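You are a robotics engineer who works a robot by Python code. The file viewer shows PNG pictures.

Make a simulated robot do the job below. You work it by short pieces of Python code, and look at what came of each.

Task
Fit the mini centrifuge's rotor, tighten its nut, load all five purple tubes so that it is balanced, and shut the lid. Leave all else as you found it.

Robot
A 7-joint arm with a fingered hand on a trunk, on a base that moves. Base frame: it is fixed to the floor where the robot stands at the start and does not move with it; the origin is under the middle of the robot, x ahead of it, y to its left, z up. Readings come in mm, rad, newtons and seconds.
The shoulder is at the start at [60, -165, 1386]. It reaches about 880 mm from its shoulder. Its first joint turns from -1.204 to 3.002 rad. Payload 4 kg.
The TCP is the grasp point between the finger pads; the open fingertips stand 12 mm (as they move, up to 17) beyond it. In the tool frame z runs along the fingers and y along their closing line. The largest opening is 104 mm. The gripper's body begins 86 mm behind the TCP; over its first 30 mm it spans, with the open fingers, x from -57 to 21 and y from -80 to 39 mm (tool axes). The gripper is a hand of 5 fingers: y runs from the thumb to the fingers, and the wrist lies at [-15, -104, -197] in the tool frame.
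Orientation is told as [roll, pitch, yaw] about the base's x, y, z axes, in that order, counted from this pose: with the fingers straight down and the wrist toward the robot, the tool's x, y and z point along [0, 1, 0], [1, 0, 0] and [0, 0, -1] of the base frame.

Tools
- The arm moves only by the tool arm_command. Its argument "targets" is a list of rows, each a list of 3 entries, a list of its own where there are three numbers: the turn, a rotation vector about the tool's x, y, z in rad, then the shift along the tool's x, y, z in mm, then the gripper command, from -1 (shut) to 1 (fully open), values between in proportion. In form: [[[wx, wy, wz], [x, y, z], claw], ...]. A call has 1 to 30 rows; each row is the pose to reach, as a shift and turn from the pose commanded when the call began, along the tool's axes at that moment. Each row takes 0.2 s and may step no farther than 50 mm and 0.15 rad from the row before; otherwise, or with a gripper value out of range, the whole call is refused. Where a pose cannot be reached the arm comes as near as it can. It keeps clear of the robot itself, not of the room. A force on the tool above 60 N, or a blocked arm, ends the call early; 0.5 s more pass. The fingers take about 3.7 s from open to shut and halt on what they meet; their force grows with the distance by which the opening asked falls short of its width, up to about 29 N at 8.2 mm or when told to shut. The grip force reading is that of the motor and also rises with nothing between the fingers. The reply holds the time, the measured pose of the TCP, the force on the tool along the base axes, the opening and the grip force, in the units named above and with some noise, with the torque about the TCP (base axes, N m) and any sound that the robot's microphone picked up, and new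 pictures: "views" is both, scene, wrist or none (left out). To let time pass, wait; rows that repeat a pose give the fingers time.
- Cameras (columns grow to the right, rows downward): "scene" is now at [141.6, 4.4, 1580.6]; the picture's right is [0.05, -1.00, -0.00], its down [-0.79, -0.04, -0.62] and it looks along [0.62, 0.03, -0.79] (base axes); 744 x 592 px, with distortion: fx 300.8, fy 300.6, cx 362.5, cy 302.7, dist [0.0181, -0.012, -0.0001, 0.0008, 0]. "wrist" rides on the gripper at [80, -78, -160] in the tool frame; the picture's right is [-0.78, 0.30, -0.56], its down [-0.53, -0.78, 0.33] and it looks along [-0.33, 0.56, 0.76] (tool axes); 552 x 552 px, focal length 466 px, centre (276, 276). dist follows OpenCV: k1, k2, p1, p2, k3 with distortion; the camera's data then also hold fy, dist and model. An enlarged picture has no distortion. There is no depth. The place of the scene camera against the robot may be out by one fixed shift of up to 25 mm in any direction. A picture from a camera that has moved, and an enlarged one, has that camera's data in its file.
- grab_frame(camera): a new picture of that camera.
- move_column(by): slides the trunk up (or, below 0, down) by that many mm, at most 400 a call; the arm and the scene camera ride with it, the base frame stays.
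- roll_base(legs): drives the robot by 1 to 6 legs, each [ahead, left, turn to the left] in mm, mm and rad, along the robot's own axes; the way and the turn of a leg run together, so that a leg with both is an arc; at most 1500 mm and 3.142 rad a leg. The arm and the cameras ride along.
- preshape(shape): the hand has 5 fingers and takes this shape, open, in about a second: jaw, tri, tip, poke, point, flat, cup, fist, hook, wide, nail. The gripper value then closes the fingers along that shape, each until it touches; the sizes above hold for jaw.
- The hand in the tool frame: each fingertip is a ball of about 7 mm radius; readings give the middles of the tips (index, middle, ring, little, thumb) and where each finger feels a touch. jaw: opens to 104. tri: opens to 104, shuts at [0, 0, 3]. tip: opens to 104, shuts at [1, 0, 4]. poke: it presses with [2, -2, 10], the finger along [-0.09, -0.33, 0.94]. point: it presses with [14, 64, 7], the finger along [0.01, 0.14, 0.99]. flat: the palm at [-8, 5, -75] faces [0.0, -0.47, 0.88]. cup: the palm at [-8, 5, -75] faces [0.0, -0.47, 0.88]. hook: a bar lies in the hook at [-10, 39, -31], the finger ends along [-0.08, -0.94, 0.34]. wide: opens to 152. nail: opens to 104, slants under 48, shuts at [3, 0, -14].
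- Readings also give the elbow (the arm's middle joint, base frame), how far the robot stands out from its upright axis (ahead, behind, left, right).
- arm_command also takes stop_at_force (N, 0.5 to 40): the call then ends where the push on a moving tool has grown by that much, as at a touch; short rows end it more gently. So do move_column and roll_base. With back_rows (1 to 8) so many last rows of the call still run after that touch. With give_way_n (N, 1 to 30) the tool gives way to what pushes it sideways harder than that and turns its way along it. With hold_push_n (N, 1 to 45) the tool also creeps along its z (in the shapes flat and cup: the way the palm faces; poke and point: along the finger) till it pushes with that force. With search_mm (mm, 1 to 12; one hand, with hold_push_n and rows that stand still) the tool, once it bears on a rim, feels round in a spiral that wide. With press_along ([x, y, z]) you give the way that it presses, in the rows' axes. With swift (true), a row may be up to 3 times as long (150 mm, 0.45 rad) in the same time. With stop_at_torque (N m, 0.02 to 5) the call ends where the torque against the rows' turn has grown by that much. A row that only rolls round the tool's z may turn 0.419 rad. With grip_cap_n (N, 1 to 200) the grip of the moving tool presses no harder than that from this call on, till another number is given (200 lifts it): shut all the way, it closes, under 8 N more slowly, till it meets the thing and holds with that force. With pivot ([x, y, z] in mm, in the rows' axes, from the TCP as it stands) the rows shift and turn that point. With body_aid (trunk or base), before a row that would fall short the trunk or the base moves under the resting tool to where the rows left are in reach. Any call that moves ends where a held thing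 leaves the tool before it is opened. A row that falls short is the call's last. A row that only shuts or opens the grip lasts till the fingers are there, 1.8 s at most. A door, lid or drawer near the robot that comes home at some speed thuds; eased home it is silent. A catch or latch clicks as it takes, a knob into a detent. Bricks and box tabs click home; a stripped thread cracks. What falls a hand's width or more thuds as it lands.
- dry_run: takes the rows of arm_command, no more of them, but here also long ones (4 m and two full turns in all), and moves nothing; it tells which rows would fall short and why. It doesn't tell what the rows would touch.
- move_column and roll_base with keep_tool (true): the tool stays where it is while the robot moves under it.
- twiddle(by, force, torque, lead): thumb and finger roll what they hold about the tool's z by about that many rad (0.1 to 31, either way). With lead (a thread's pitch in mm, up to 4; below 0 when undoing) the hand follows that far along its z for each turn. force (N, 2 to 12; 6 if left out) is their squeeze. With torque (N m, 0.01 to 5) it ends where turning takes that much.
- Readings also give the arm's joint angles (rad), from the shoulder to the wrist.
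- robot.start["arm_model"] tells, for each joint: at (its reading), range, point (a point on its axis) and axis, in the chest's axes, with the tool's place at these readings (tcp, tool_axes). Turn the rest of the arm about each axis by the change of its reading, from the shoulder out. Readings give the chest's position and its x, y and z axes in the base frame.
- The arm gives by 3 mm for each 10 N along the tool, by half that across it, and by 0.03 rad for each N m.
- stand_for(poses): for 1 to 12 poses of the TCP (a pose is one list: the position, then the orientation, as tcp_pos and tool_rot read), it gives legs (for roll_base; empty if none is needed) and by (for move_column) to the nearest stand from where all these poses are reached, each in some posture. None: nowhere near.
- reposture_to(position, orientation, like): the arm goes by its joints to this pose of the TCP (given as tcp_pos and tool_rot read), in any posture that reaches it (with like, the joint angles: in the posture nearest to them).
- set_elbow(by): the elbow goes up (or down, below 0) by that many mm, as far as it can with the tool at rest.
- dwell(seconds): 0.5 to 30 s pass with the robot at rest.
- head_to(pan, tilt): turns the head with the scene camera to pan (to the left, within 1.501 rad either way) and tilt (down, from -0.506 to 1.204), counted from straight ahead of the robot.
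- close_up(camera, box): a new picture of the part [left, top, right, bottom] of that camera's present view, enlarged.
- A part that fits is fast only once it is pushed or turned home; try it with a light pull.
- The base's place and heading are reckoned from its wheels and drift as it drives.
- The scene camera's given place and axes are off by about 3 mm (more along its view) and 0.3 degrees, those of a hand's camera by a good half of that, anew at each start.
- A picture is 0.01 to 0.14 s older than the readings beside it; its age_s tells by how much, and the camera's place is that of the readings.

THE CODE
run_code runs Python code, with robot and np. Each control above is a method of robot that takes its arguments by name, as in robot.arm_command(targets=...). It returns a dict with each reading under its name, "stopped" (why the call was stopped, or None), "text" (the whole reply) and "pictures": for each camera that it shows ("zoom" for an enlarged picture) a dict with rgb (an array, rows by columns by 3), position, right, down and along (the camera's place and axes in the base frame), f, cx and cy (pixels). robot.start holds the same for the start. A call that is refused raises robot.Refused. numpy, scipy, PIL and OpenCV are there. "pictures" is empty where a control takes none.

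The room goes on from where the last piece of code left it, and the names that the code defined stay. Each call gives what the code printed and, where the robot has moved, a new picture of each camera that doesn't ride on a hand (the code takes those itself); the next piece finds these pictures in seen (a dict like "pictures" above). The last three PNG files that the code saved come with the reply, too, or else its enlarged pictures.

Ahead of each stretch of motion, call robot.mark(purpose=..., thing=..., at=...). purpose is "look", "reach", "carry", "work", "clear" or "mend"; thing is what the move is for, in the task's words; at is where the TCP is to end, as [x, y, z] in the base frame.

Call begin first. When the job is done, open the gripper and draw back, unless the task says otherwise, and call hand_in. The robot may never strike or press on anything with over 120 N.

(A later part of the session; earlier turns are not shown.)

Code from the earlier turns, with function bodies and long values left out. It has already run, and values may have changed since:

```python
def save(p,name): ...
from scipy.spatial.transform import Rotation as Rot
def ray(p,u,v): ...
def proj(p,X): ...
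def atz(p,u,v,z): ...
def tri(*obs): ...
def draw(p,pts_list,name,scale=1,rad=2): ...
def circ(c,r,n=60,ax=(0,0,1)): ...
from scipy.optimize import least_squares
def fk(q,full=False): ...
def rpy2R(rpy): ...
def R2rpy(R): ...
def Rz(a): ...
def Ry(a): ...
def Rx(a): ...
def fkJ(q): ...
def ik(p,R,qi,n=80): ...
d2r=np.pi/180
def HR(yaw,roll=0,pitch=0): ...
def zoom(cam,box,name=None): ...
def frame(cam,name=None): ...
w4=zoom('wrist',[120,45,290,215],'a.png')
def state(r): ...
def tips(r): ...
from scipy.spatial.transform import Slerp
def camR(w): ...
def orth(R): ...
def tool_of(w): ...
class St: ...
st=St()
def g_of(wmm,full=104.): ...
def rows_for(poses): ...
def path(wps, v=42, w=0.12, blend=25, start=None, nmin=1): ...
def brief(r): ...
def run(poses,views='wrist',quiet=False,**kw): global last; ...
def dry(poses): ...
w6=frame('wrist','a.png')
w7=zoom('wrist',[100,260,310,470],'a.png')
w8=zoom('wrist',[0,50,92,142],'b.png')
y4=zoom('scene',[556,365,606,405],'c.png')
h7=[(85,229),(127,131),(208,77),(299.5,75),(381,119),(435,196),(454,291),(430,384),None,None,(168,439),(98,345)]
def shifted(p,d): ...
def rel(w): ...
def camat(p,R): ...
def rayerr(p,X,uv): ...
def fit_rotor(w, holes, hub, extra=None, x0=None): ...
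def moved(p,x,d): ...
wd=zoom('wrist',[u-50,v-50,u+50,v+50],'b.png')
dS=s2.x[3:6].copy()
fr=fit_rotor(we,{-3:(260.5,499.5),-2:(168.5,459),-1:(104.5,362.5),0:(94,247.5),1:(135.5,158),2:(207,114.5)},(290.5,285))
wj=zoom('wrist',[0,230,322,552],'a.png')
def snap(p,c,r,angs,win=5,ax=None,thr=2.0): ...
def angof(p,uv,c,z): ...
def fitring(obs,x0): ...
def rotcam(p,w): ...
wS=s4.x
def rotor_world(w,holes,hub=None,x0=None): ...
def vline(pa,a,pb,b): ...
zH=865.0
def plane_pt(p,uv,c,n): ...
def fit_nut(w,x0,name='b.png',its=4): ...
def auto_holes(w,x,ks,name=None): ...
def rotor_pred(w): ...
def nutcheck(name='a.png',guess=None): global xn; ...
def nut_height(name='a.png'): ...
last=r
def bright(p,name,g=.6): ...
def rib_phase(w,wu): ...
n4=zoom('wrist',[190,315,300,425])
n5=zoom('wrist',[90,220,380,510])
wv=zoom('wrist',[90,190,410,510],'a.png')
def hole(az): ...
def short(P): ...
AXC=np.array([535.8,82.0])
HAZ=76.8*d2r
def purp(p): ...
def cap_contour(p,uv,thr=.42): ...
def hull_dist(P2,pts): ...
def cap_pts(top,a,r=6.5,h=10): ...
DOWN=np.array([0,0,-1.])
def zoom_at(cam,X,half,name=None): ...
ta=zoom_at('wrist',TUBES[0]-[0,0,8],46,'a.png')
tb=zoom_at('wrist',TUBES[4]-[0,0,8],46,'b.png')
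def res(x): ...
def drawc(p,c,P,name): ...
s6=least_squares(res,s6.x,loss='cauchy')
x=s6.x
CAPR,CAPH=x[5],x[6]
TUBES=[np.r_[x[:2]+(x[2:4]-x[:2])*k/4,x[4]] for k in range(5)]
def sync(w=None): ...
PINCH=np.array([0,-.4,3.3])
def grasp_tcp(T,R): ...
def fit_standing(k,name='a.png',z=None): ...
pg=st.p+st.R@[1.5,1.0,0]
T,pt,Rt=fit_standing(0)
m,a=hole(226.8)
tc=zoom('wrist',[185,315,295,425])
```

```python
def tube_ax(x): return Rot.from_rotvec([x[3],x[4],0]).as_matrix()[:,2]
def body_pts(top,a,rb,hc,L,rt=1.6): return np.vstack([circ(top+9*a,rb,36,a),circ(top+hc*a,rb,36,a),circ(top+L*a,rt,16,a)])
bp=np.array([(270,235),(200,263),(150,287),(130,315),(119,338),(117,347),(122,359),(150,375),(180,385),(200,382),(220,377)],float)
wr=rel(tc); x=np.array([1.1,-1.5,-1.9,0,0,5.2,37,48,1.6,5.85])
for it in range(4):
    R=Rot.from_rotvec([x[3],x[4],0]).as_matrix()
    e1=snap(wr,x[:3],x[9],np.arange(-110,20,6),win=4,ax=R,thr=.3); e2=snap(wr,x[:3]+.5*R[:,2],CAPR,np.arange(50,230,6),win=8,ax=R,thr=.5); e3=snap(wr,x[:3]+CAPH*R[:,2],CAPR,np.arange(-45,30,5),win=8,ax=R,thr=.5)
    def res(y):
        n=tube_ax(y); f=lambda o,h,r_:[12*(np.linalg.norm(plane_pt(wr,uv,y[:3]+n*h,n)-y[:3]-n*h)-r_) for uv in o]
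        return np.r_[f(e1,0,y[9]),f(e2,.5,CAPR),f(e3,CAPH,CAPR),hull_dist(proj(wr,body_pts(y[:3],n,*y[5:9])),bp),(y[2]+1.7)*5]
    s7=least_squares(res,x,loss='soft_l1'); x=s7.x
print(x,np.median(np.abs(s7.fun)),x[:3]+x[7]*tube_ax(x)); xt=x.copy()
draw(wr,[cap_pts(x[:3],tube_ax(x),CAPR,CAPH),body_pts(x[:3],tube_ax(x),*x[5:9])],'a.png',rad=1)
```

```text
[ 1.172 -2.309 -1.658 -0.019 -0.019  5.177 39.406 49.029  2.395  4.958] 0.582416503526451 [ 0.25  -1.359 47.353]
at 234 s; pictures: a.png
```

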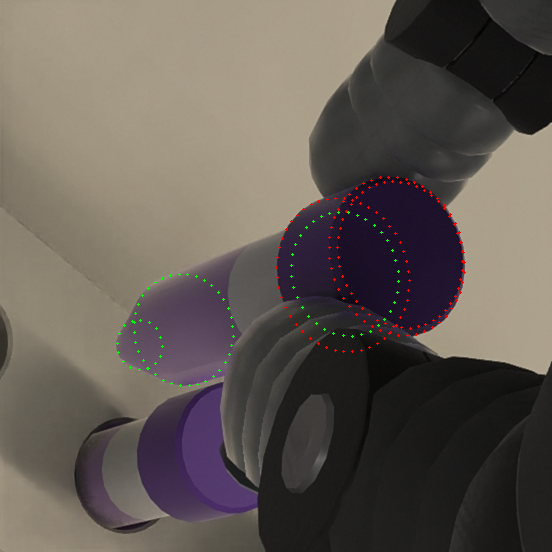

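```python
tipT=np.array([.5,-1.7,46.5]); axT=np.array([-.01,.012,1.])
def align(R,axT,a):
    v=R@axT/np.linalg.norm(axT); return Rot.from_rotvec(np.cross(v,a)/max(1e-9,np.linalg.norm(np.cross(v,a)))*np.arccos(np.clip(v@a/np.linalg.norm(a),-1,1))).as_matrix()@R
m,a=hole(226.8); Ri=align(HR(-43.2,-35),axT,a); print(np.degrees(R2rpy(Ri)))
ph=m-a*11+[0,0,3]-Ri@tipT
P=path([([735,760,905],HR(-14,-2),None),([600,300,965],HR(-36,-24),None),(ph+[3,6,42],Ri,None),(ph,Ri,None)],v=38,blend=30)
print(short(P))
r=run(P)
def look_rotor(name=None):
    w=zoom_at('wrist',np.r_[AXC,zH],140,name); x0=rotor_pred(w); ah=auto_holes(w,x0,range(12)); x,e=fit_rotor(w,ah,None,x0=list(x0)); print('holes',list(ah),'err',round(e,3),'d',x-x0); return x,w
def hole_in_tool(x,az):
    k=round((np.degrees(HAZ)-az)/30); R=Rot.from_rotvec([x[3],x[4],0]).as_matrix()@Rz(x[5]); er=R@[np.cos(k*np.pi/6),np.sin(k*np.pi/6),0]
    return x[:3]+45.05*er+6.95*R[:,2],.574*er+.819*R[:,2]
td=zoom('wrist',[185,315,295,425]); bright(td,'a.png',.7); print(st.p,tool_of(td)[0],R2rpy(tool_of(td)[1]))
ye=zoom('scene',[585,320,665,384],'c.png')
xr,w=look_rotor('b.png'); print(hole_in_tool(xr,226.8))
```

```text
[-34.454   0.565 -43.592]
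every row is in reach
time: 240.1 | tcp_pos: [529.0, 68.3, 908.3] | tool_rot: [-0.601, 0.003, -0.756] | wrist_force: [-0.2, 0.4, -0.3] | moment: [-0.01, 0.0, 0.0] | gripper_width: 10.2 | gripper_force: 7.8 | fingertips: [[1.3, 10.6, 4.0], [-8.0, -2.0, -57.8], [-25.0, -4.8, -64.7], [-37.3, -5.4, -71.3], [1.0, -12.8, 2.2]] | touch: [[1.2, 5.7, 4.9], -, -, -, [0.9, -6.4, 1.9]] | joint angles: [1.522, 1.389, -1.92, 1.922, 0.564, -1.417, 1.073] | joints allow a turn about the tool's z of: [2.094, -3.665]
[528.645  71.083 908.666] [527.572  69.152 908.258] [-0.601  0.006 -0.761]
holes [0, 1, 3, 4, 8, 9, 10, 11] err 0.017 d [-1.641 -1.204  1.014  0.001  0.033  0.094]
(array([ 1.883, -3.779, 59.358]), array([-0.013,  0.004,  1.   ]))
at 240 s; pictures: scene, a.png, c.png, b.png
```

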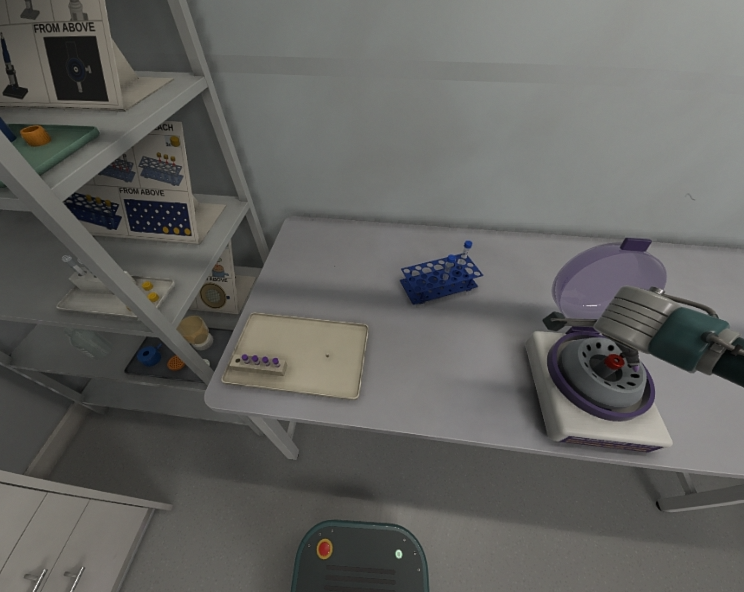

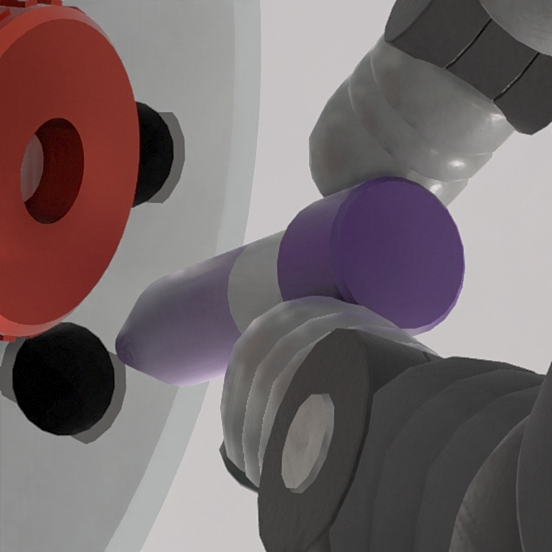

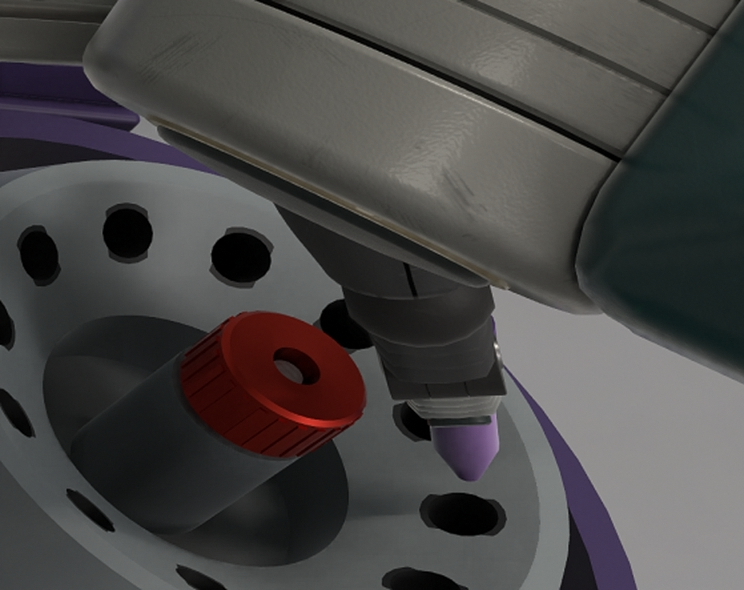

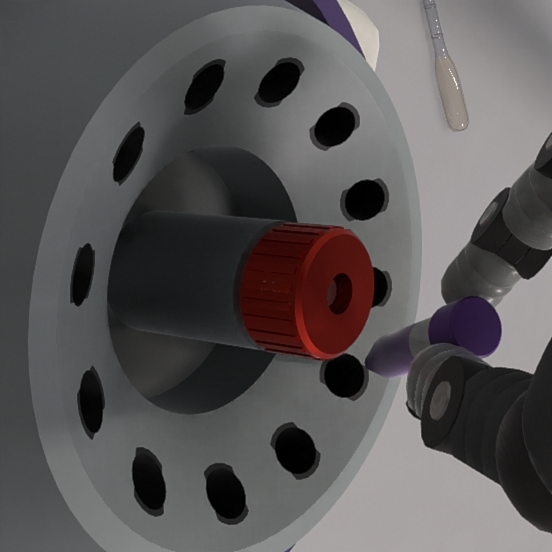

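```python
def rotor_pred(w):
    pt,Rt=tool_of(w); Rr=Rt.T@np.array([[np.cos(HAZ),np.sin(HAZ),0],[np.sin(HAZ),-np.cos(HAZ),0],[0,0,-1]]).T
    n=Rr[:,2]; rv=np.cross([0,0,1],n); rv=rv/(np.linalg.norm(rv)+1e-12)*np.arccos(np.clip(n[2],-1,1)); Q=Rot.from_rotvec(rv).as_matrix().T@Rr
    return np.r_[Rt.T@(np.r_[AXC,zH]-pt),rv[:2],np.arctan2(Q[1,0],Q[0,0])]
def rotR(x): return Rot.from_rotvec([x[3],x[4],0]).as_matrix()@Rz(x[5])
def scene_in_tool(ys,w,x,hints=None):
    # scene picture in the tool frame, its aim corrected on the rotor's holes
    pt,Rt=tool_of(w); q=rotcam(shifted(ys,dS),wS); q['position']=Rt.T@(q['position']-pt)
    for k in('right','down','along'): q[k]=Rt.T@q[k]
    Hs=np.array([x[:3]+rotR(x)@[45.05*np.cos(k*np.pi/6),45.05*np.sin(k*np.pi/6),6.95] for k in range(12)])
    global rel
    keep=rel; rel=lambda p:p
    try: ah=auto_holes(q,x,range(12))
    finally: rel=keep
    ks=list(ah); ob=np.array([ah[k] for k in ks])
    s=least_squares(lambda v:np.r_[(proj(rotcam(q,v),Hs[ks])-ob).ravel(),v*100],[0,0,0],loss='soft_l1'); print('scene holes',ks,s.x,np.std(s.fun).round(2))
    return rotcam(q,s.x)
xr,w=look_rotor(); mh,ah_=hole_in_tool(xr,226.8); print(mh,ah_)
Q=scene_in_tool(ye,w,xr)
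sp=np.array([(432,432),(434,449),(450,467),(462,478),(470,481),(479,478),(490,462),(498,446),(497,425)],float)
def res(y):
    n=tube_ax(y); P=body_pts(y[:3],n,*y[5:9]); f=lambda o,h,r_:[12*(np.linalg.norm(plane_pt(wr,uv,y[:3]+n*h,n)-y[:3]-n*h)-r_) for uv in o]
    return np.r_[f(e2,.5,CAPR),f(e3,CAPH,CAPR),hull_dist(proj(wr,P),bp),2*hull_dist(proj(Q,P),sp),(y[2]+1.7)*5]
s7=least_squares(res,xt[:9],loss='soft_l1'); x=s7.x; print(x,x[:3]+x[7]*tube_ax(x),tube_ax(x)); xt=x.copy()
draw(Q,[body_pts(x[:3],tube_ax(x),*x[5:9]),circ(mh,5.7,24,ah_)],'a.png',rad=1)
draw(rel(td),[body_pts(x[:3],tube_ax(x),*x[5:9]),circ(mh,5.7,24,ah_)],'b.png',rad=1)
bright(zoom_at('wrist',np.r_[AXC,zH+5],46),'c.png',.55)
```

```text
holes [0, 1, 2, 3, 4, 8, 9, 10, 11] err 0.024 d [-1.672 -1.185  1.107  0.001 -0.003  0.005]
[ 1.844 -3.714 59.443] [-0.013  0.005  1.   ]
scene holes [2, 3, 4, 7, 11] [-0.     0.003  0.003] 0.39
[ 1.136 -2.292 -1.584 -0.022 -0.02   5.167 40.301 50.978  1.641] [ 0.106 -1.183 49.372] [-0.02   0.022  1.   ]
at 240 s; pictures: a.png, b.png, c.png
```

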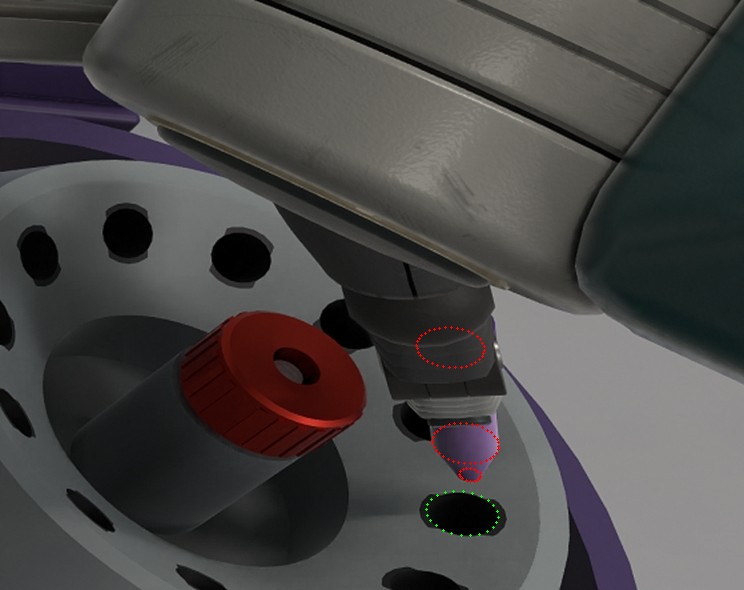

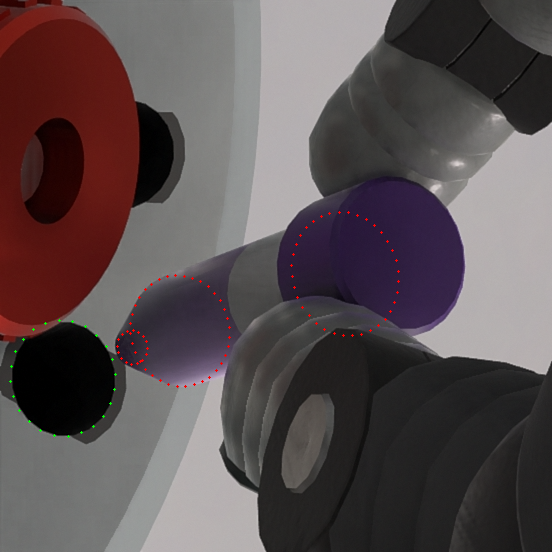

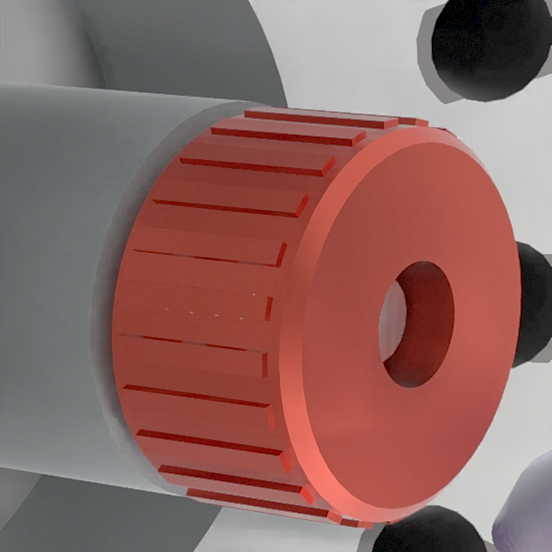

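```python
nl=zoom_at('wrist',np.r_[AXC,zH+5],46)
def in_rotor(q,x):
    q=dict(q); R=rotR(x); q['position']=R.T@(q['position']-x[:3])
    for k in('right','down','along'): q[k]=R.T@q[k]
    return q
xv,e=fit_rotor(wv,auto_holes(wv,rotor_pred(wv),range(12)),None,x0=list(rotor_pred(wv)))
x4,e=fit_rotor(n5,auto_holes(n5,rotor_pred(n5),range(12)),None,x0=list(rotor_pred(n5)))
V={'low':in_rotor(rel(nl),xr),'wv':in_rotor(rel(wv),xv),'n4':in_rotor(rel(n4),x4),'sc':in_rotor(Q,xr)}
Z=np.array([0,0,1.])
def fitc(views,c,r_,angs=None,win=6,fixz=False,fixr=False):
    y=np.r_[c,r_]
    for it in range(4):
        ob=[(q,snap(q,y[:3],y[3],np.arange(0,360,6) if angs is None else angs(q),win=win if it<2 else 3,thr=.7)) for q in views]
        s=least_squares(lambda v:[np.linalg.norm(plane_pt(q,uv,v[:3],Z)-v[:3])-v[3] for q,o in ob for uv in o]+[(v[2]-c[2])*(50 if fixz else .01),(v[3]-r_)*(50 if fixr else 0)],y,loss='cauchy',f_scale=.1); y=s.x
    return y,np.median(np.abs(s.fun)).round(3)
print('bore',fitc([V['low'],V['wv'],V['sc']],[0,0,-16],4.41))
print('face',fitc([V['low'],V['wv'],V['sc']],[0,0,-16],12.55))
for k in V: print(k,V[k]['position'].round(),fitc([V[k]],[0,0,-16],4.41,fixz=True))
def near(q,h=70): a0=np.degrees(np.arctan2(q['position'][1],q['position'][0])); return np.arange(a0-h,a0+h,3)
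print('hub edge',fitc([V['low'],V['n4']],[0,0,0],14,near,fixz=True))
# thread length and rotor height
for p,uv,top in ((wd,(237,243),(314.5,204)),(shifted(y4,dS),(468,238),(545,198))):
    T_=atz(p,*top,879); print('thread',least_squares(lambda h:hull_dist(proj(p,np.vstack([circ(T_,4),circ(T_-[0,0,h[0]],4)])),np.array([uv],float)),[10]).x)
draw(V['low'],[circ([0,0,0],14),circ([0,0,-16],12.55),circ([0,0,-16],4.41,24)],'a.png',rad=1)
bright(wj,'b.png',.6); bright(zoom('wrist',[0,200,340,540]),'c.png',.6)
```

```text
bore (array([ -0.572,  -0.305, -16.158,   4.36 ]), np.float64(0.055))
face (array([ -0.526,  -0.293, -16.197,  12.563]), np.float64(0.059))
low [ 161.    8. -131.] (array([ -0.769,  -0.329, -16.   ,   4.38 ]), np.float64(0.004))
wv [ 128.   32. -216.] (array([ -0.383,  -0.212, -16.   ,   4.303]), np.float64(0.072))
n4 [ 101.   43. -195.] (array([ -0.083,  -0.558, -16.   ,   4.363]), np.float64(0.02))
sc [ 484. -284. -551.] (array([ -0.783,  -0.217, -16.   ,   4.378]), np.float64(0.019))
hub edge (array([ 0.029, -0.066, -0.   , 14.011]), np.float64(0.041))
thread [12.237]
thread [13.149]
at 240 s; pictures: a.png, b.png, c.png
```

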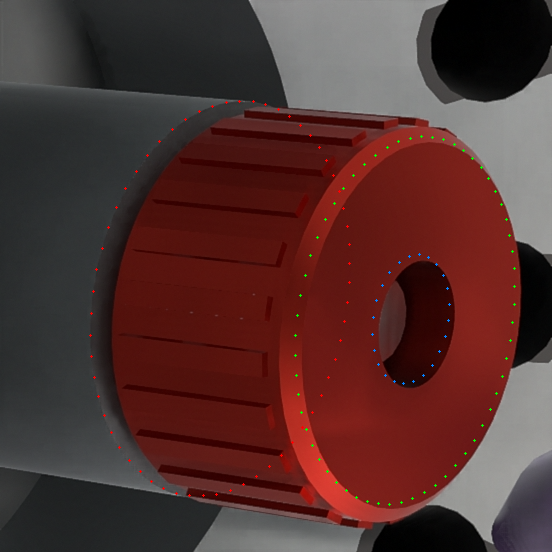

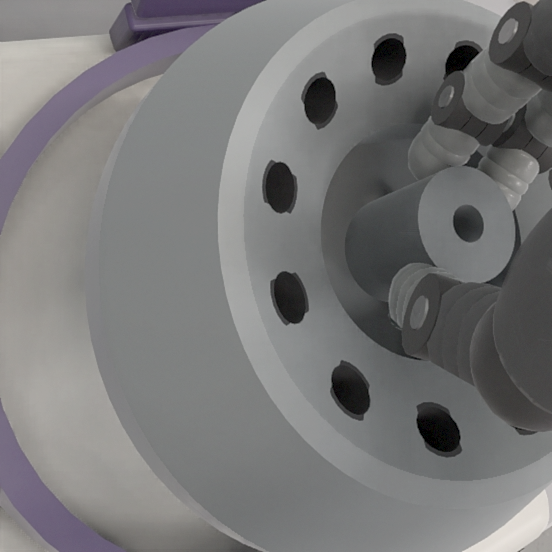

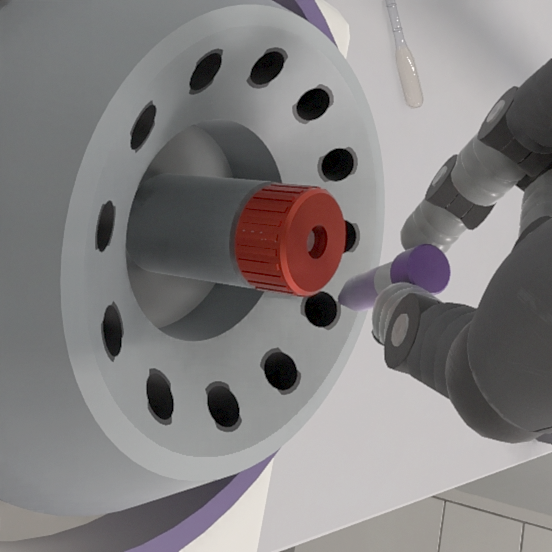

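```python
c=np.array([-.54,-.3,-16.18]); L=V['low']
print('chamfer',fitc([L],c+[0,0,1.1],13.6,lambda q:np.r_[near(q,60),near(q,40)+180],win=4))
for rb in (13.4,13.6,13.8):
    print(rb,[least_squares(lambda h:np.linalg.norm(plane_pt(L,uv,np.array([0,0,-h[0]]),Z)[:2]-c[:2])-rb,[1]).x.round(2) for uv in [(112,330),(123,250),(127,420),(160,178)]])
# rotor height from the in-hand picture
Wj=in_rotor(rel(wj),fr[0])
for h in (44,45,46,47):
    print(h,[np.linalg.norm(plane_pt(Wj,uv,np.array([0,0,h]),Z)[:2]).round(2) for uv in [(86,270),(97,175),(130,100),(100,370),(140,460),(200,517)]])
# nut on the tray against the rotor on the tray, in one picture
h7d={k:v for k,v in zip(range(12),h7) if v}
x7,e=fit_rotor(w7,h7d,None,x0=[-5,22,77,0,0,-.35]); x7,e=fit_rotor(w7,auto_holes(w7,x7,range(12)),None,x0=list(x7)); print(x7,e)
W8=in_rotor(rel(w8),x7); c8=plane_pt(W8,(120.5,223),np.array([0,0,30.5]),Z)
y,e=fitc([W8],c8,12.563,win=10,fixr=True); print('nut top under hub top',y,e); draw(W8,[circ(y[:3],12.563)],'a.png',rad=1)
print('tilt',tool_of(w7)[1]@rotR(x7)[:,2])
W6=in_rotor(rel(w6),x7); draw(W6,[circ([0,0,45],75,90)],'b.png',scale=2,rad=1)
bright(w4,'c.png',.7)
```

```text
chamfer (array([ 157.54 ,    7.855, -128.331,    0.282]), np.float64(0.001))
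13.4 [array([0.95]), array([0.81]), array([0.98]), array([1.09])]
13.6 [array([1.13]), array([0.99]), array([1.22]), array([1.3])]
13.8 [array([1.3]), array([1.17]), array([1.45]), array([1.52])]
44 [np.float64(74.71), np.float64(75.93), np.float64(77.16), np.float64(74.74), np.float64(75.48), np.float64(74.78)]
45 [np.float64(74.52), np.float64(75.81), np.float64(77.14), np.float64(74.53), np.float64(75.31), np.float64(74.67)]
46 [np.float64(74.33), np.float64(75.69), np.float64(77.12), np.float64(74.32), np.float64(75.14), np.float64(74.56)]
47 [np.float64(74.13), np.float64(75.57), np.float64(77.11), np.float64(74.11), np.float64(74.96), np.float64(74.45)]
[-6.008 23.764 78.114  0.001  0.003 -0.348] 0.009177528041673598
nut top under hub top [130.325 155.43   29.627  12.563] 0.01
tilt [-0.002 -0.    -1.   ]
at 240 s; pictures: a.png, b.png, c.png
```

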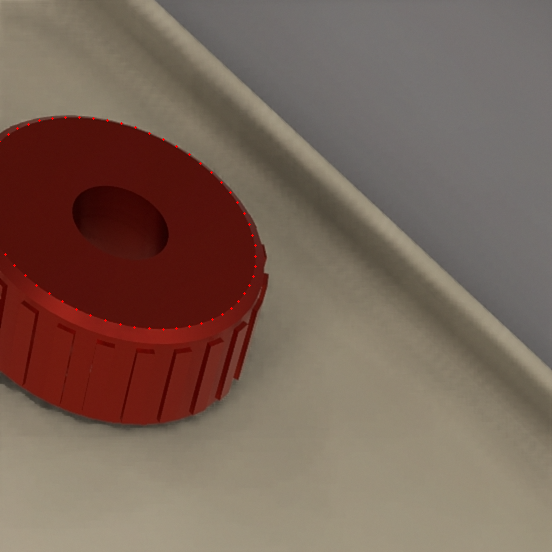

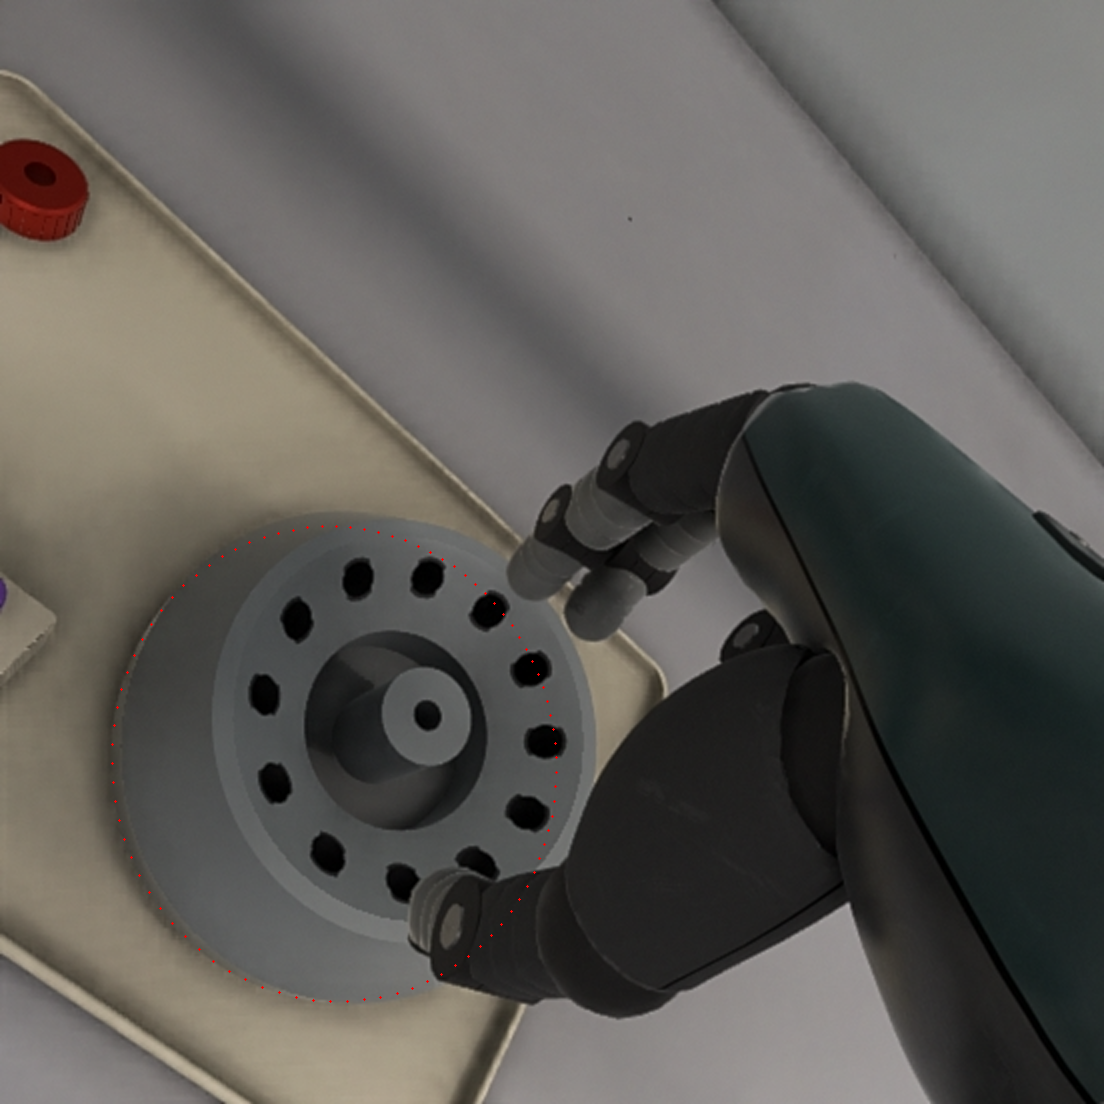

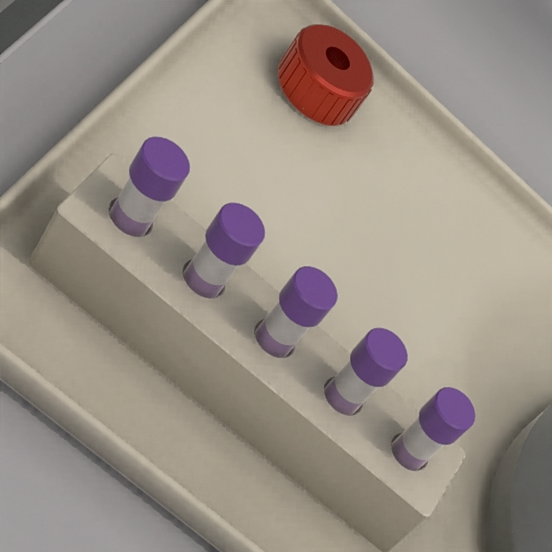

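```python
TL=51.0
def ins_pose(tip,ax,mh,ah,d,base=None):
    p0,R_0=base or (st.p,st.R); dR=align(np.eye(3),ax,ah); return p0+R_0@(mh+d*ah/np.linalg.norm(ah)-dR@tip),R_0@dR
tipT=xt[:3]+xt[7]*tube_ax(xt); axT=tube_ax(xt)
A=ins_pose(tipT,axT,mh,ah_,-4);B=ins_pose(tipT,axT,mh,ah_,6)
r=run(path([(*A,None),(*B,None)],v=5,blend=3))
td=zoom('wrist',[185,315,295,425]); xr,w=look_rotor(); mh,ah_=hole_in_tool(xr,226.8); print(mh,ah_,'tube there',tipT+axT*(mh[2]-tipT[2]))
draw(rel(td),[body_pts(xt[:3],axT,*xt[5:9]),circ(mh,5.7,24,ah_),cap_pts(xt[:3],axT,CAPR,CAPH)],'a.png',rad=1)
```

```text
time: 241.6 | tcp_pos: [520.5, 65.8, 893.7] | tool_rot: [-0.598, 0.021, -0.765] | wrist_force: [-0.5, -1.0, -0.3] | moment: [-0.01, -0.03, -0.01] | gripper_width: 10.2 | gripper_force: 8.4 | fingertips: [[1.3, 10.6, 4.0], [-8.0, -2.0, -57.8], [-25.0, -4.8, -64.7], [-37.3, -5.4, -71.3], [1.0, -12.8, 2.2]] | touch: [[1.3, 5.1, 4.5], -, -, -, [1.1, -7.0, 2.6]] | joint angles: [1.496, 1.395, -1.927, 1.904, 0.56, -1.389, 1.086] | joints allow a turn about the tool's z of: [2.094, -3.665]
holes [0, 1, 3, 4, 8, 9, 10, 11] err 0.026 d [-1.754 -0.684 -0.08  -0.    -0.     0.004]
[ 0.657  0.238 43.445] [-0.016  0.023  1.   ] tube there [ 0.225 -1.312 43.448]
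at 242 s; pictures: scene, a.png
```

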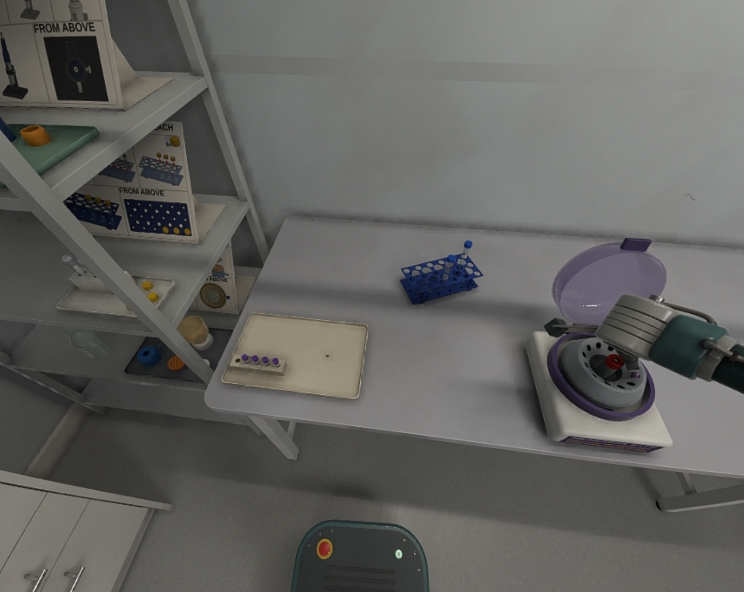

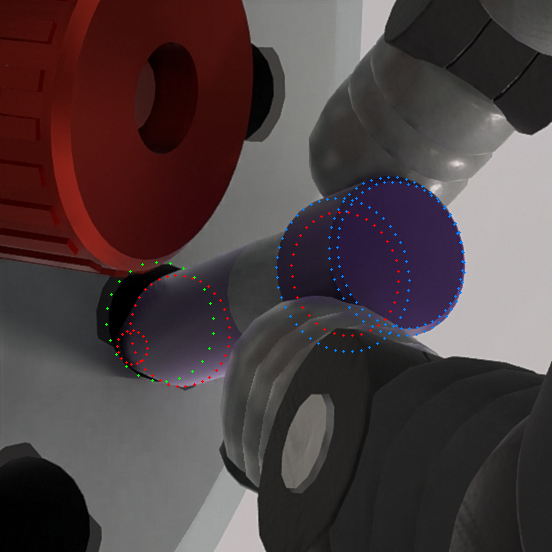

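```python
A=ins_pose(tipT,axT,mh,ah_,9);B=ins_pose(tipT,axT,mh,ah_,31)
r=run(path([(*A,None),(*B,None)],v=4.5,blend=2),stop_at_force=4)
td=zoom('wrist',[185,315,295,425]); xr,w=look_rotor('b.png'); mh,ah_=hole_in_tool(xr,226.8); print(mh,ah_,'tube there',tipT+axT*(mh[2]-tipT[2]))
draw(rel(td),[body_pts(xt[:3],axT,*xt[5:9]),circ(mh,5.7,24,ah_),cap_pts(xt[:3],axT,CAPR,CAPH)],'a.png',rad=1)
nl2=zoom_at('wrist',np.r_[AXC+[0,10],zH+3],40); bright(nl2,'c.png',.5); print(in_rotor(rel(nl2),xr)['position'])
```

```text
time: 243.7 | tcp_pos: [511.5, 53.5, 872.6] | tool_rot: [-0.583, 0.017, -0.765] | wrist_force: [-0.2, -0.5, 0.4] | moment: [0.02, -0.01, 0.0] | gripper_width: 10.2 | gripper_force: 7.7 | fingertips: [[1.3, 10.6, 4.0], [-8.0, -2.0, -57.8], [-25.0, -4.8, -64.7], [-37.3, -5.4, -71.3], [1.0, -12.8, 2.2]] | touch: [[0.9, 6.1, 4.1], -, -, -, [0.8, -7.8, 1.6]] | joint angles: [1.45, 1.407, -1.941, 1.868, 0.531, -1.314, 1.114] | joints allow a turn about the tool's z of: [2.094, -3.665]
holes [2, 3, 11] err 0.0 d [-1.519 -0.266 -0.221 -0.001  0.001  0.001]
[ 0.179 -1.73  18.132] [-0.027  0.024  0.999] tube there [ 0.737 -1.863 18.146]
[140.748  -2.238 -99.065]
at 244 s; pictures: scene, b.png, a.png, c.png
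```

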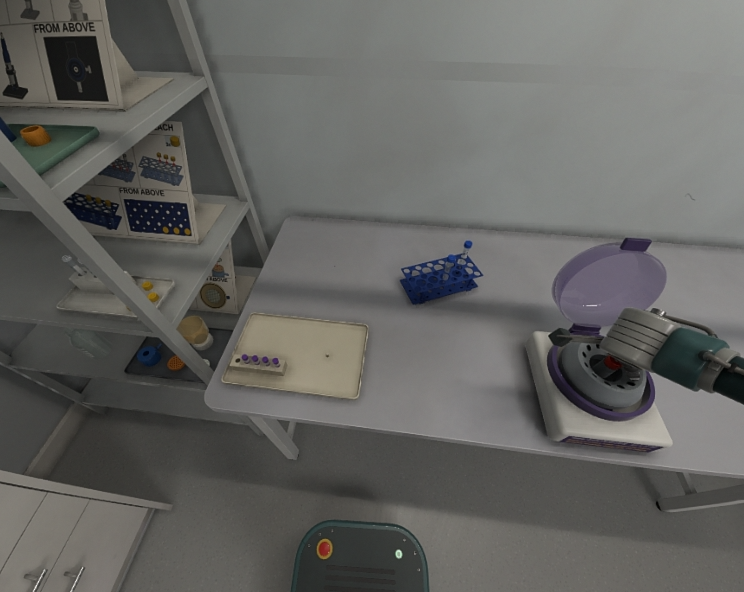

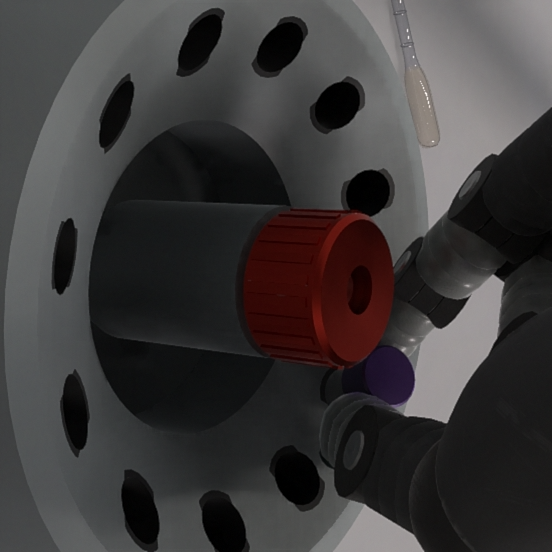

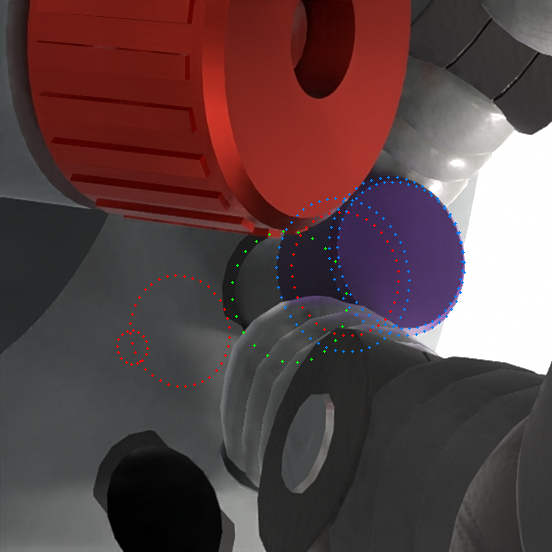

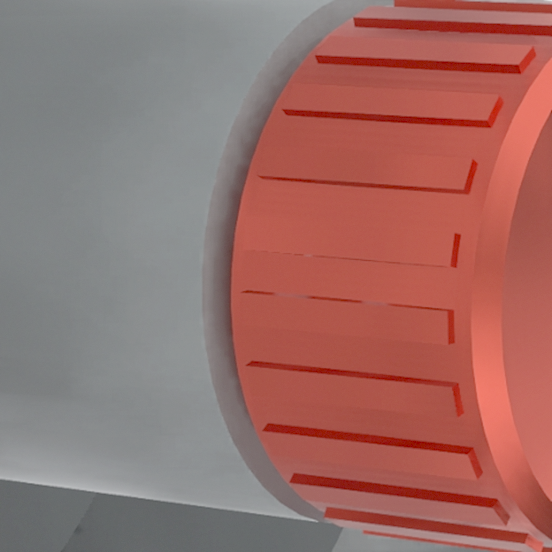

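```python
m,a=hole(226.8)
robot.mark(purpose='clear',thing='purple tube',at=[float(v) for v in st.p-a*20+[0,0,35]])
r=run([(st.p,st.R,g_of(20))]*2)
r=run(path([(st.p-a*14+[0,0,3],None,None),(st.p-a*22+[0,0,35],None,g_of(26))],v=16,blend=8))
xr,w=look_rotor('a.png')
te=zoom_at('wrist',m-a*5,46); bright(te,'b.png',.7)
ye=zoom('scene',[585,330,665,394],'c.png')
```

```text
time: 245.2 | tcp_pos: [511.5, 53.5, 872.6] | tool_rot: [-0.583, 0.017, -0.765] | wrist_force: [0.2, -0.1, -0.4] | mean force: [-0.12, 0.01, -0.02] | moment: [-0.01, 0.0, -0.03] | gripper_width: 19.6 | gripper_force: 0.2 | fingertips: [[1.0, 16.5, 4.2], [-8.8, -3.3, -48.7], [-24.7, -7.6, -58.1], [-36.5, -6.1, -64.2], [-0.2, -17.7, 2.8]] | joint angles: [1.45, 1.407, -1.941, 1.869, 0.531, -1.314, 1.114] | joints allow a turn about the tool's z of: [2.094, -3.665]
time: 246.9 | tcp_pos: [521.4, 63.7, 927.7] | tool_rot: [-0.583, 0.017, -0.765] | wrist_force: [1.1, -0.3, -0.2] | moment: [0.0, -0.03, 0.01] | gripper_width: 24.5 | gripper_force: 0.1 | fingertips: [[-0.4, 19.1, 3.8], [-9.2, -3.8, -46.8], [-24.4, -7.2, -56.2], [-36.1, -7.7, -61.9], [0.4, -20.2, 3.3]] | joint angles: [1.522, 1.438, -1.854, 1.939, 0.604, -1.426, 1.005] | joints allow a turn about the tool's z of: [2.094, -3.665]
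holes [0, 1, 2, 3, 4, 5, 8, 10, 11] err 0.025 d [-0.998 -0.245  1.874 -0.001 -0.001  0.005]
at 247 s; pictures: scene, a.png, b.png, c.png
```

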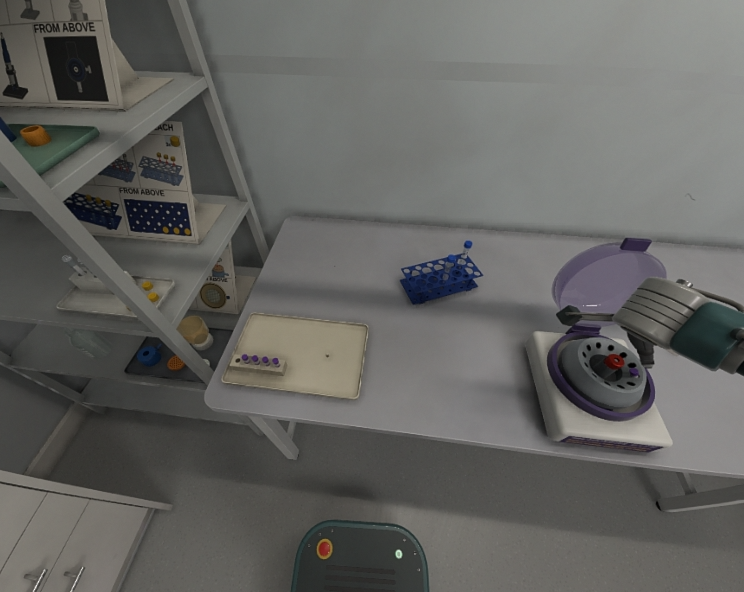

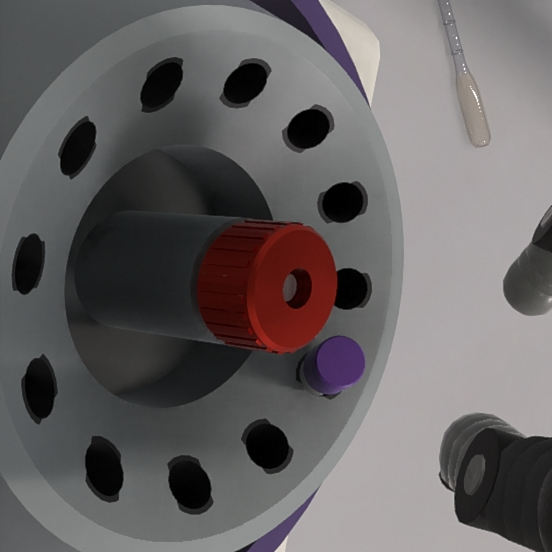

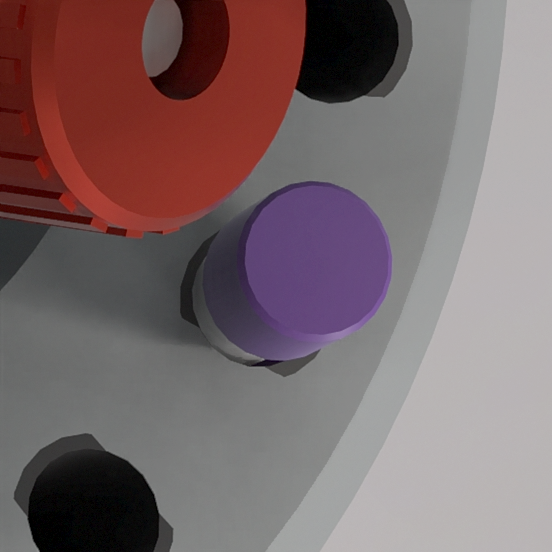

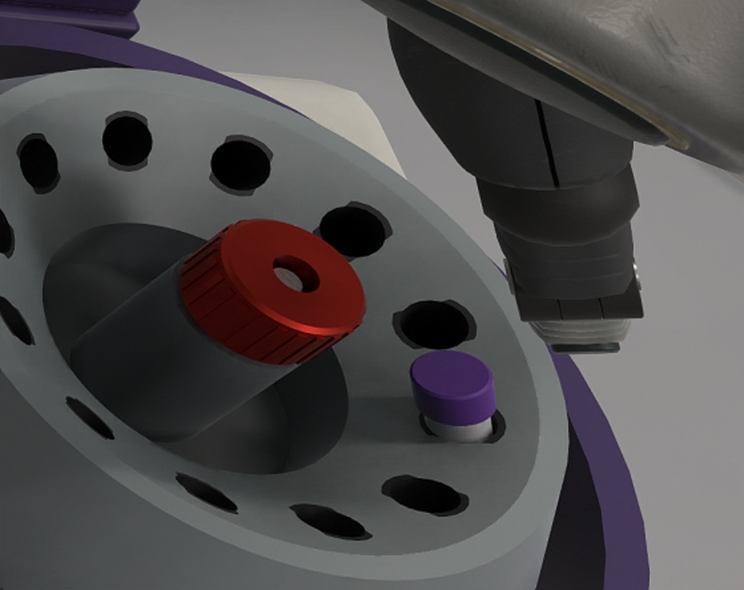

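```python
Q=scene_in_tool(ye,w,xr); mh,ah_=hole_in_tool(xr,226.8)
T,e=tri((rel(te),318.5,257),(Q,450.5,373)); print(T,e,'out',(mh-T)@ah_,'side',(T-mh)-ah_*((T-mh)@ah_))
```

```text
scene holes [2, 3, 4, 8, 10, 11] [0.001 0.002 0.005] 0.5
[20.198 -0.682 54.572] [0.1, 0.1] out 15.41284054736341 side [0.643 0.46  0.013]
at 247 s; pictures: none, as the robot has not moved
```

```python
PINCH=np.array([.4,-1.5,3.1])
def Tilt(az): return Rot.from_rotvec(35*d2r*np.array([np.sin(az*d2r),-np.cos(az*d2r),0])).as_matrix()
print(Tilt(196.8)@DOWN,hole(196.8)[1])
def grasp_tcp(T,R,dep=3.6): return T+[0,0,-dep]-R@PINCH
def reach_tube(k,yw,ro):
    R=HR(yw,ro); pg=grasp_tcp(TUBES[k],R)
    robot.mark(purpose='reach',thing='purple tube',at=[float(v) for v in pg])
    Rm=Slerp([0,1],Rot.from_matrix(np.array([st.R,R])))([.15,.5]).as_matrix()
    P=path([([550,170,955],Rm[0],None),([640,430,935],Rm[1],None),(pg+[0,-8,70],R,None),(pg+[0,0,17],R,g_of(24))],blend=40)
    s=short(P); print(s)
    if not s.startswith('every'): return
    run(P); T,pt,Rt=fit_standing(k,'a.png')
    d=grasp_tcp(T,Rt)-pt; print('step',d)
    if np.hypot(*d[:2])>7: return
    run(path([(st.p+d+[0,0,9],None,None),(st.p+d,None,g_of(20))],v=7,blend=4)); return fit_standing(k,'b.png')
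res_=reach_tube(1,-12,10)
```

```text
[-0.549 -0.166 -0.819] [-0.55  -0.166 -0.819]
every row is in reach
time: 252.2 | tcp_pos: [748.5, 806.2, 818.9] | tool_rot: [0.173, -0.001, -0.207] | wrist_force: [-0.1, 0.3, 0.1] | moment: [-0.04, 0.0, -0.03] | gripper_width: 24.5 | gripper_force: 0.1 | fingertips: [[-0.4, 19.1, 3.8], [-9.2, -3.8, -46.8], [-24.4, -7.2, -56.2], [-36.1, -7.7, -61.9], [0.3, -20.2, 3.8]] | joint angles: [1.018, -0.134, -1.613, 1.426, 0.368, -1.37, 1.656] | joints allow a turn about the tool's z of: [0.698, -1.222]
cap top [749.998 811.06  802.016] mid in tool [ 0.945  0.7   20.42 ] 0.4015729136159507
step [  2.843   2.982 -16.275]
time: 253.7 | tcp_pos: [751.5, 809.7, 800.9] | tool_rot: [0.171, -0.001, -0.207] | wrist_force: [0.5, -0.6, 0.9] | moment: [0.0, 0.02, 0.01] | gripper_width: 20.3 | gripper_force: 0.0 | fingertips: [[-0.3, 15.4, 4.6], [-9.2, -4.2, -46.3], [-25.4, -6.9, -54.5], [-36.1, -7.7, -61.9], [0.1, -17.2, 1.5]] | joint angles: [0.993, -0.154, -1.623, 1.367, 0.349, -1.328, 1.655] | joints allow a turn about the tool's z of: [0.698, -1.222]
cap top [749.32  810.984 802.016] mid in tool [-0.964 -2.413  3.561] 0.5082073979679933
at 254 s; pictures: scene, a.png, b.png
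```

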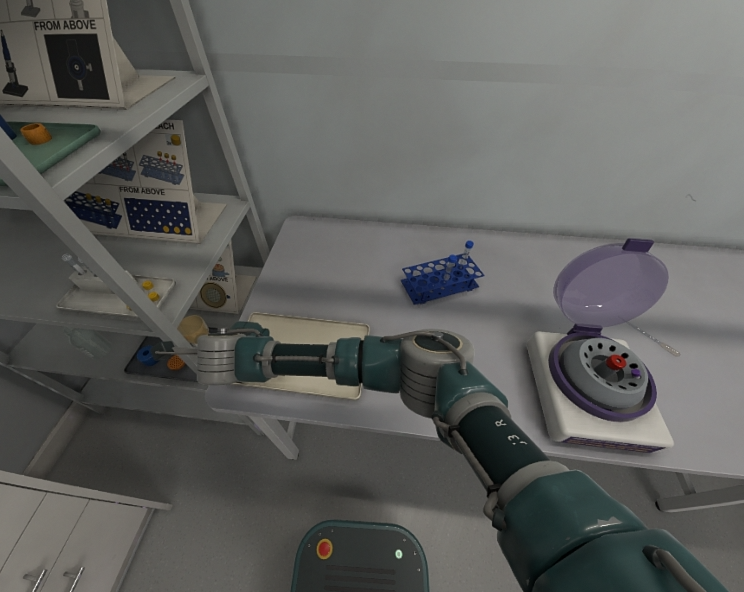

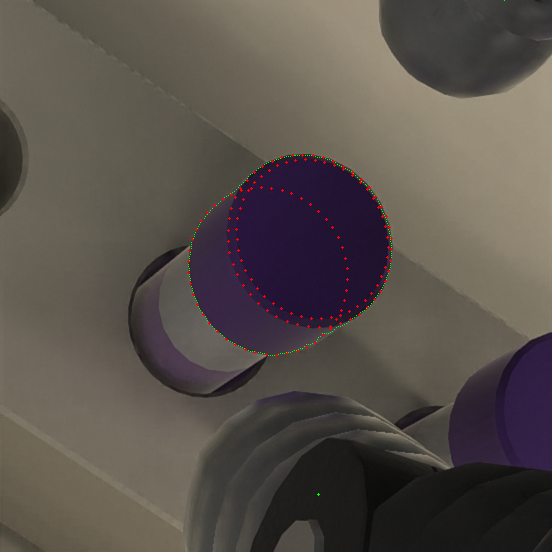

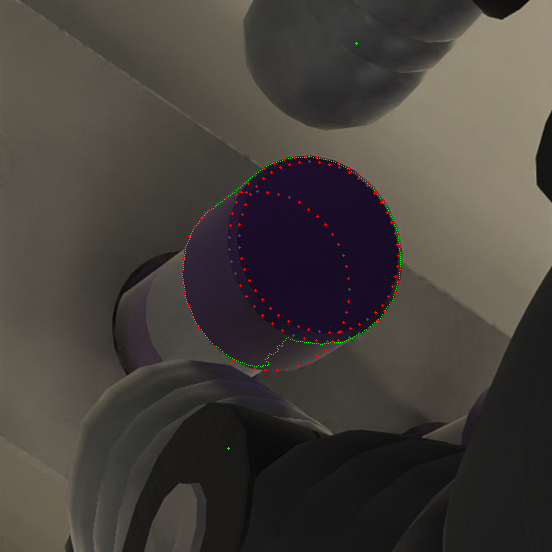

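```python
def pinch_lift(k,res_,az,dep=4.0):
    T,pt,Rt=res_; pg=st.p+.85*(grasp_tcp(T,Rt,dep)-pt)
    r=run([(pg,st.R,st.g),(pg,st.R,-1),(pg,st.R,-1)],grip_cap_n=8)
    T,pt,Rt=fit_standing(k,'a.png'); top=Rt.T@(T-pt); ax=Rt.T@DOWN
    if not 7<r['gripper_width']<14: print('bad grip'); return top,ax
    m,a=hole(az); robot.mark(purpose='carry',thing='purple tube',at=[float(v) for v in m-a*22])
    run(path([(st.p+[0,0,34],None,None),(st.p+[-2,-8,60],None,None)],v=13,blend=8))
    return top,ax
def show_tube(top,ax,name,w=None,extra=[]):
    if w is None:
        u,v=proj(rel(frame('wrist')),top+22*ax)[0]; w=zoom('wrist',[u-58,v-58,u+58,v+58])
    q=rel(w); q['rgb']=(255*(q['rgb']/255.)**.7).astype(np.uint8)
    draw(q,[body_pts(top,ax,*xt[5:9]),cap_pts(top,ax,CAPR,CAPH)[48::2]]+extra,name,rad=1); return w
top1,ax1=pinch_lift(1,res_,196.8); print(top1,ax1)
tw=show_tube(top1,ax1,'b.png')
```

```text
time: 255.8 | tcp_pos: [751.1, 809.0, 800.3] | tool_rot: [0.173, -0.001, -0.207] | wrist_force: [-0.7, 0.0, 0.2] | mean force: [0.11, -0.24, 0.02] | moment: [0.0, -0.07, -0.01] | gripper_width: 8.0 | gripper_force: 8.4 | fingertips: [[1.1, 9.8, 4.4], [-8.9, -3.6, -54.1], [-25.0, -6.9, -61.5], [-36.0, -7.0, -68.1], [-0.1, -12.9, 3.2]] | touch: [[0.6, 5.7, 4.2], -, -, -, [0.7, -8.2, 2.8]] | joint angles: [0.993, -0.148, -1.623, 1.374, 0.347, -1.33, 1.655] | joints allow a turn about the tool's z of: [0.698, -1.222]
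cap top [748.817 811.831 802.016] mid in tool [ 1.244 -2.329  3.204] 1.3326285268114972
time: 257.6 | tcp_pos: [747.2, 800.1, 860.6] | tool_rot: [0.173, -0.001, -0.207] | wrist_force: [-0.7, 0.8, -0.3] | moment: [0.01, 0.0, -0.01] | gripper_width: 7.7 | gripper_force: 8.3 | fingertips: [[1.1, 9.8, 4.4], [-8.5, -1.4, -58.3], [-24.9, -5.2, -66.0], [-37.6, -6.5, -71.0], [0.6, -13.2, 2.5]] | touch: [[1.5, 5.1, 4.1], -, -, -, [1.1, -7.4, 3.1]] | joint angles: [1.07, -0.117, -1.555, 1.51, 0.419, -1.452, 1.63] | joints allow a turn about the tool's z of: [0.873, -1.222]
[ 1.978 -2.342 -1.033] [-0.171  0.003  0.985]
at 258 s; pictures: scene, a.png, b.png
```

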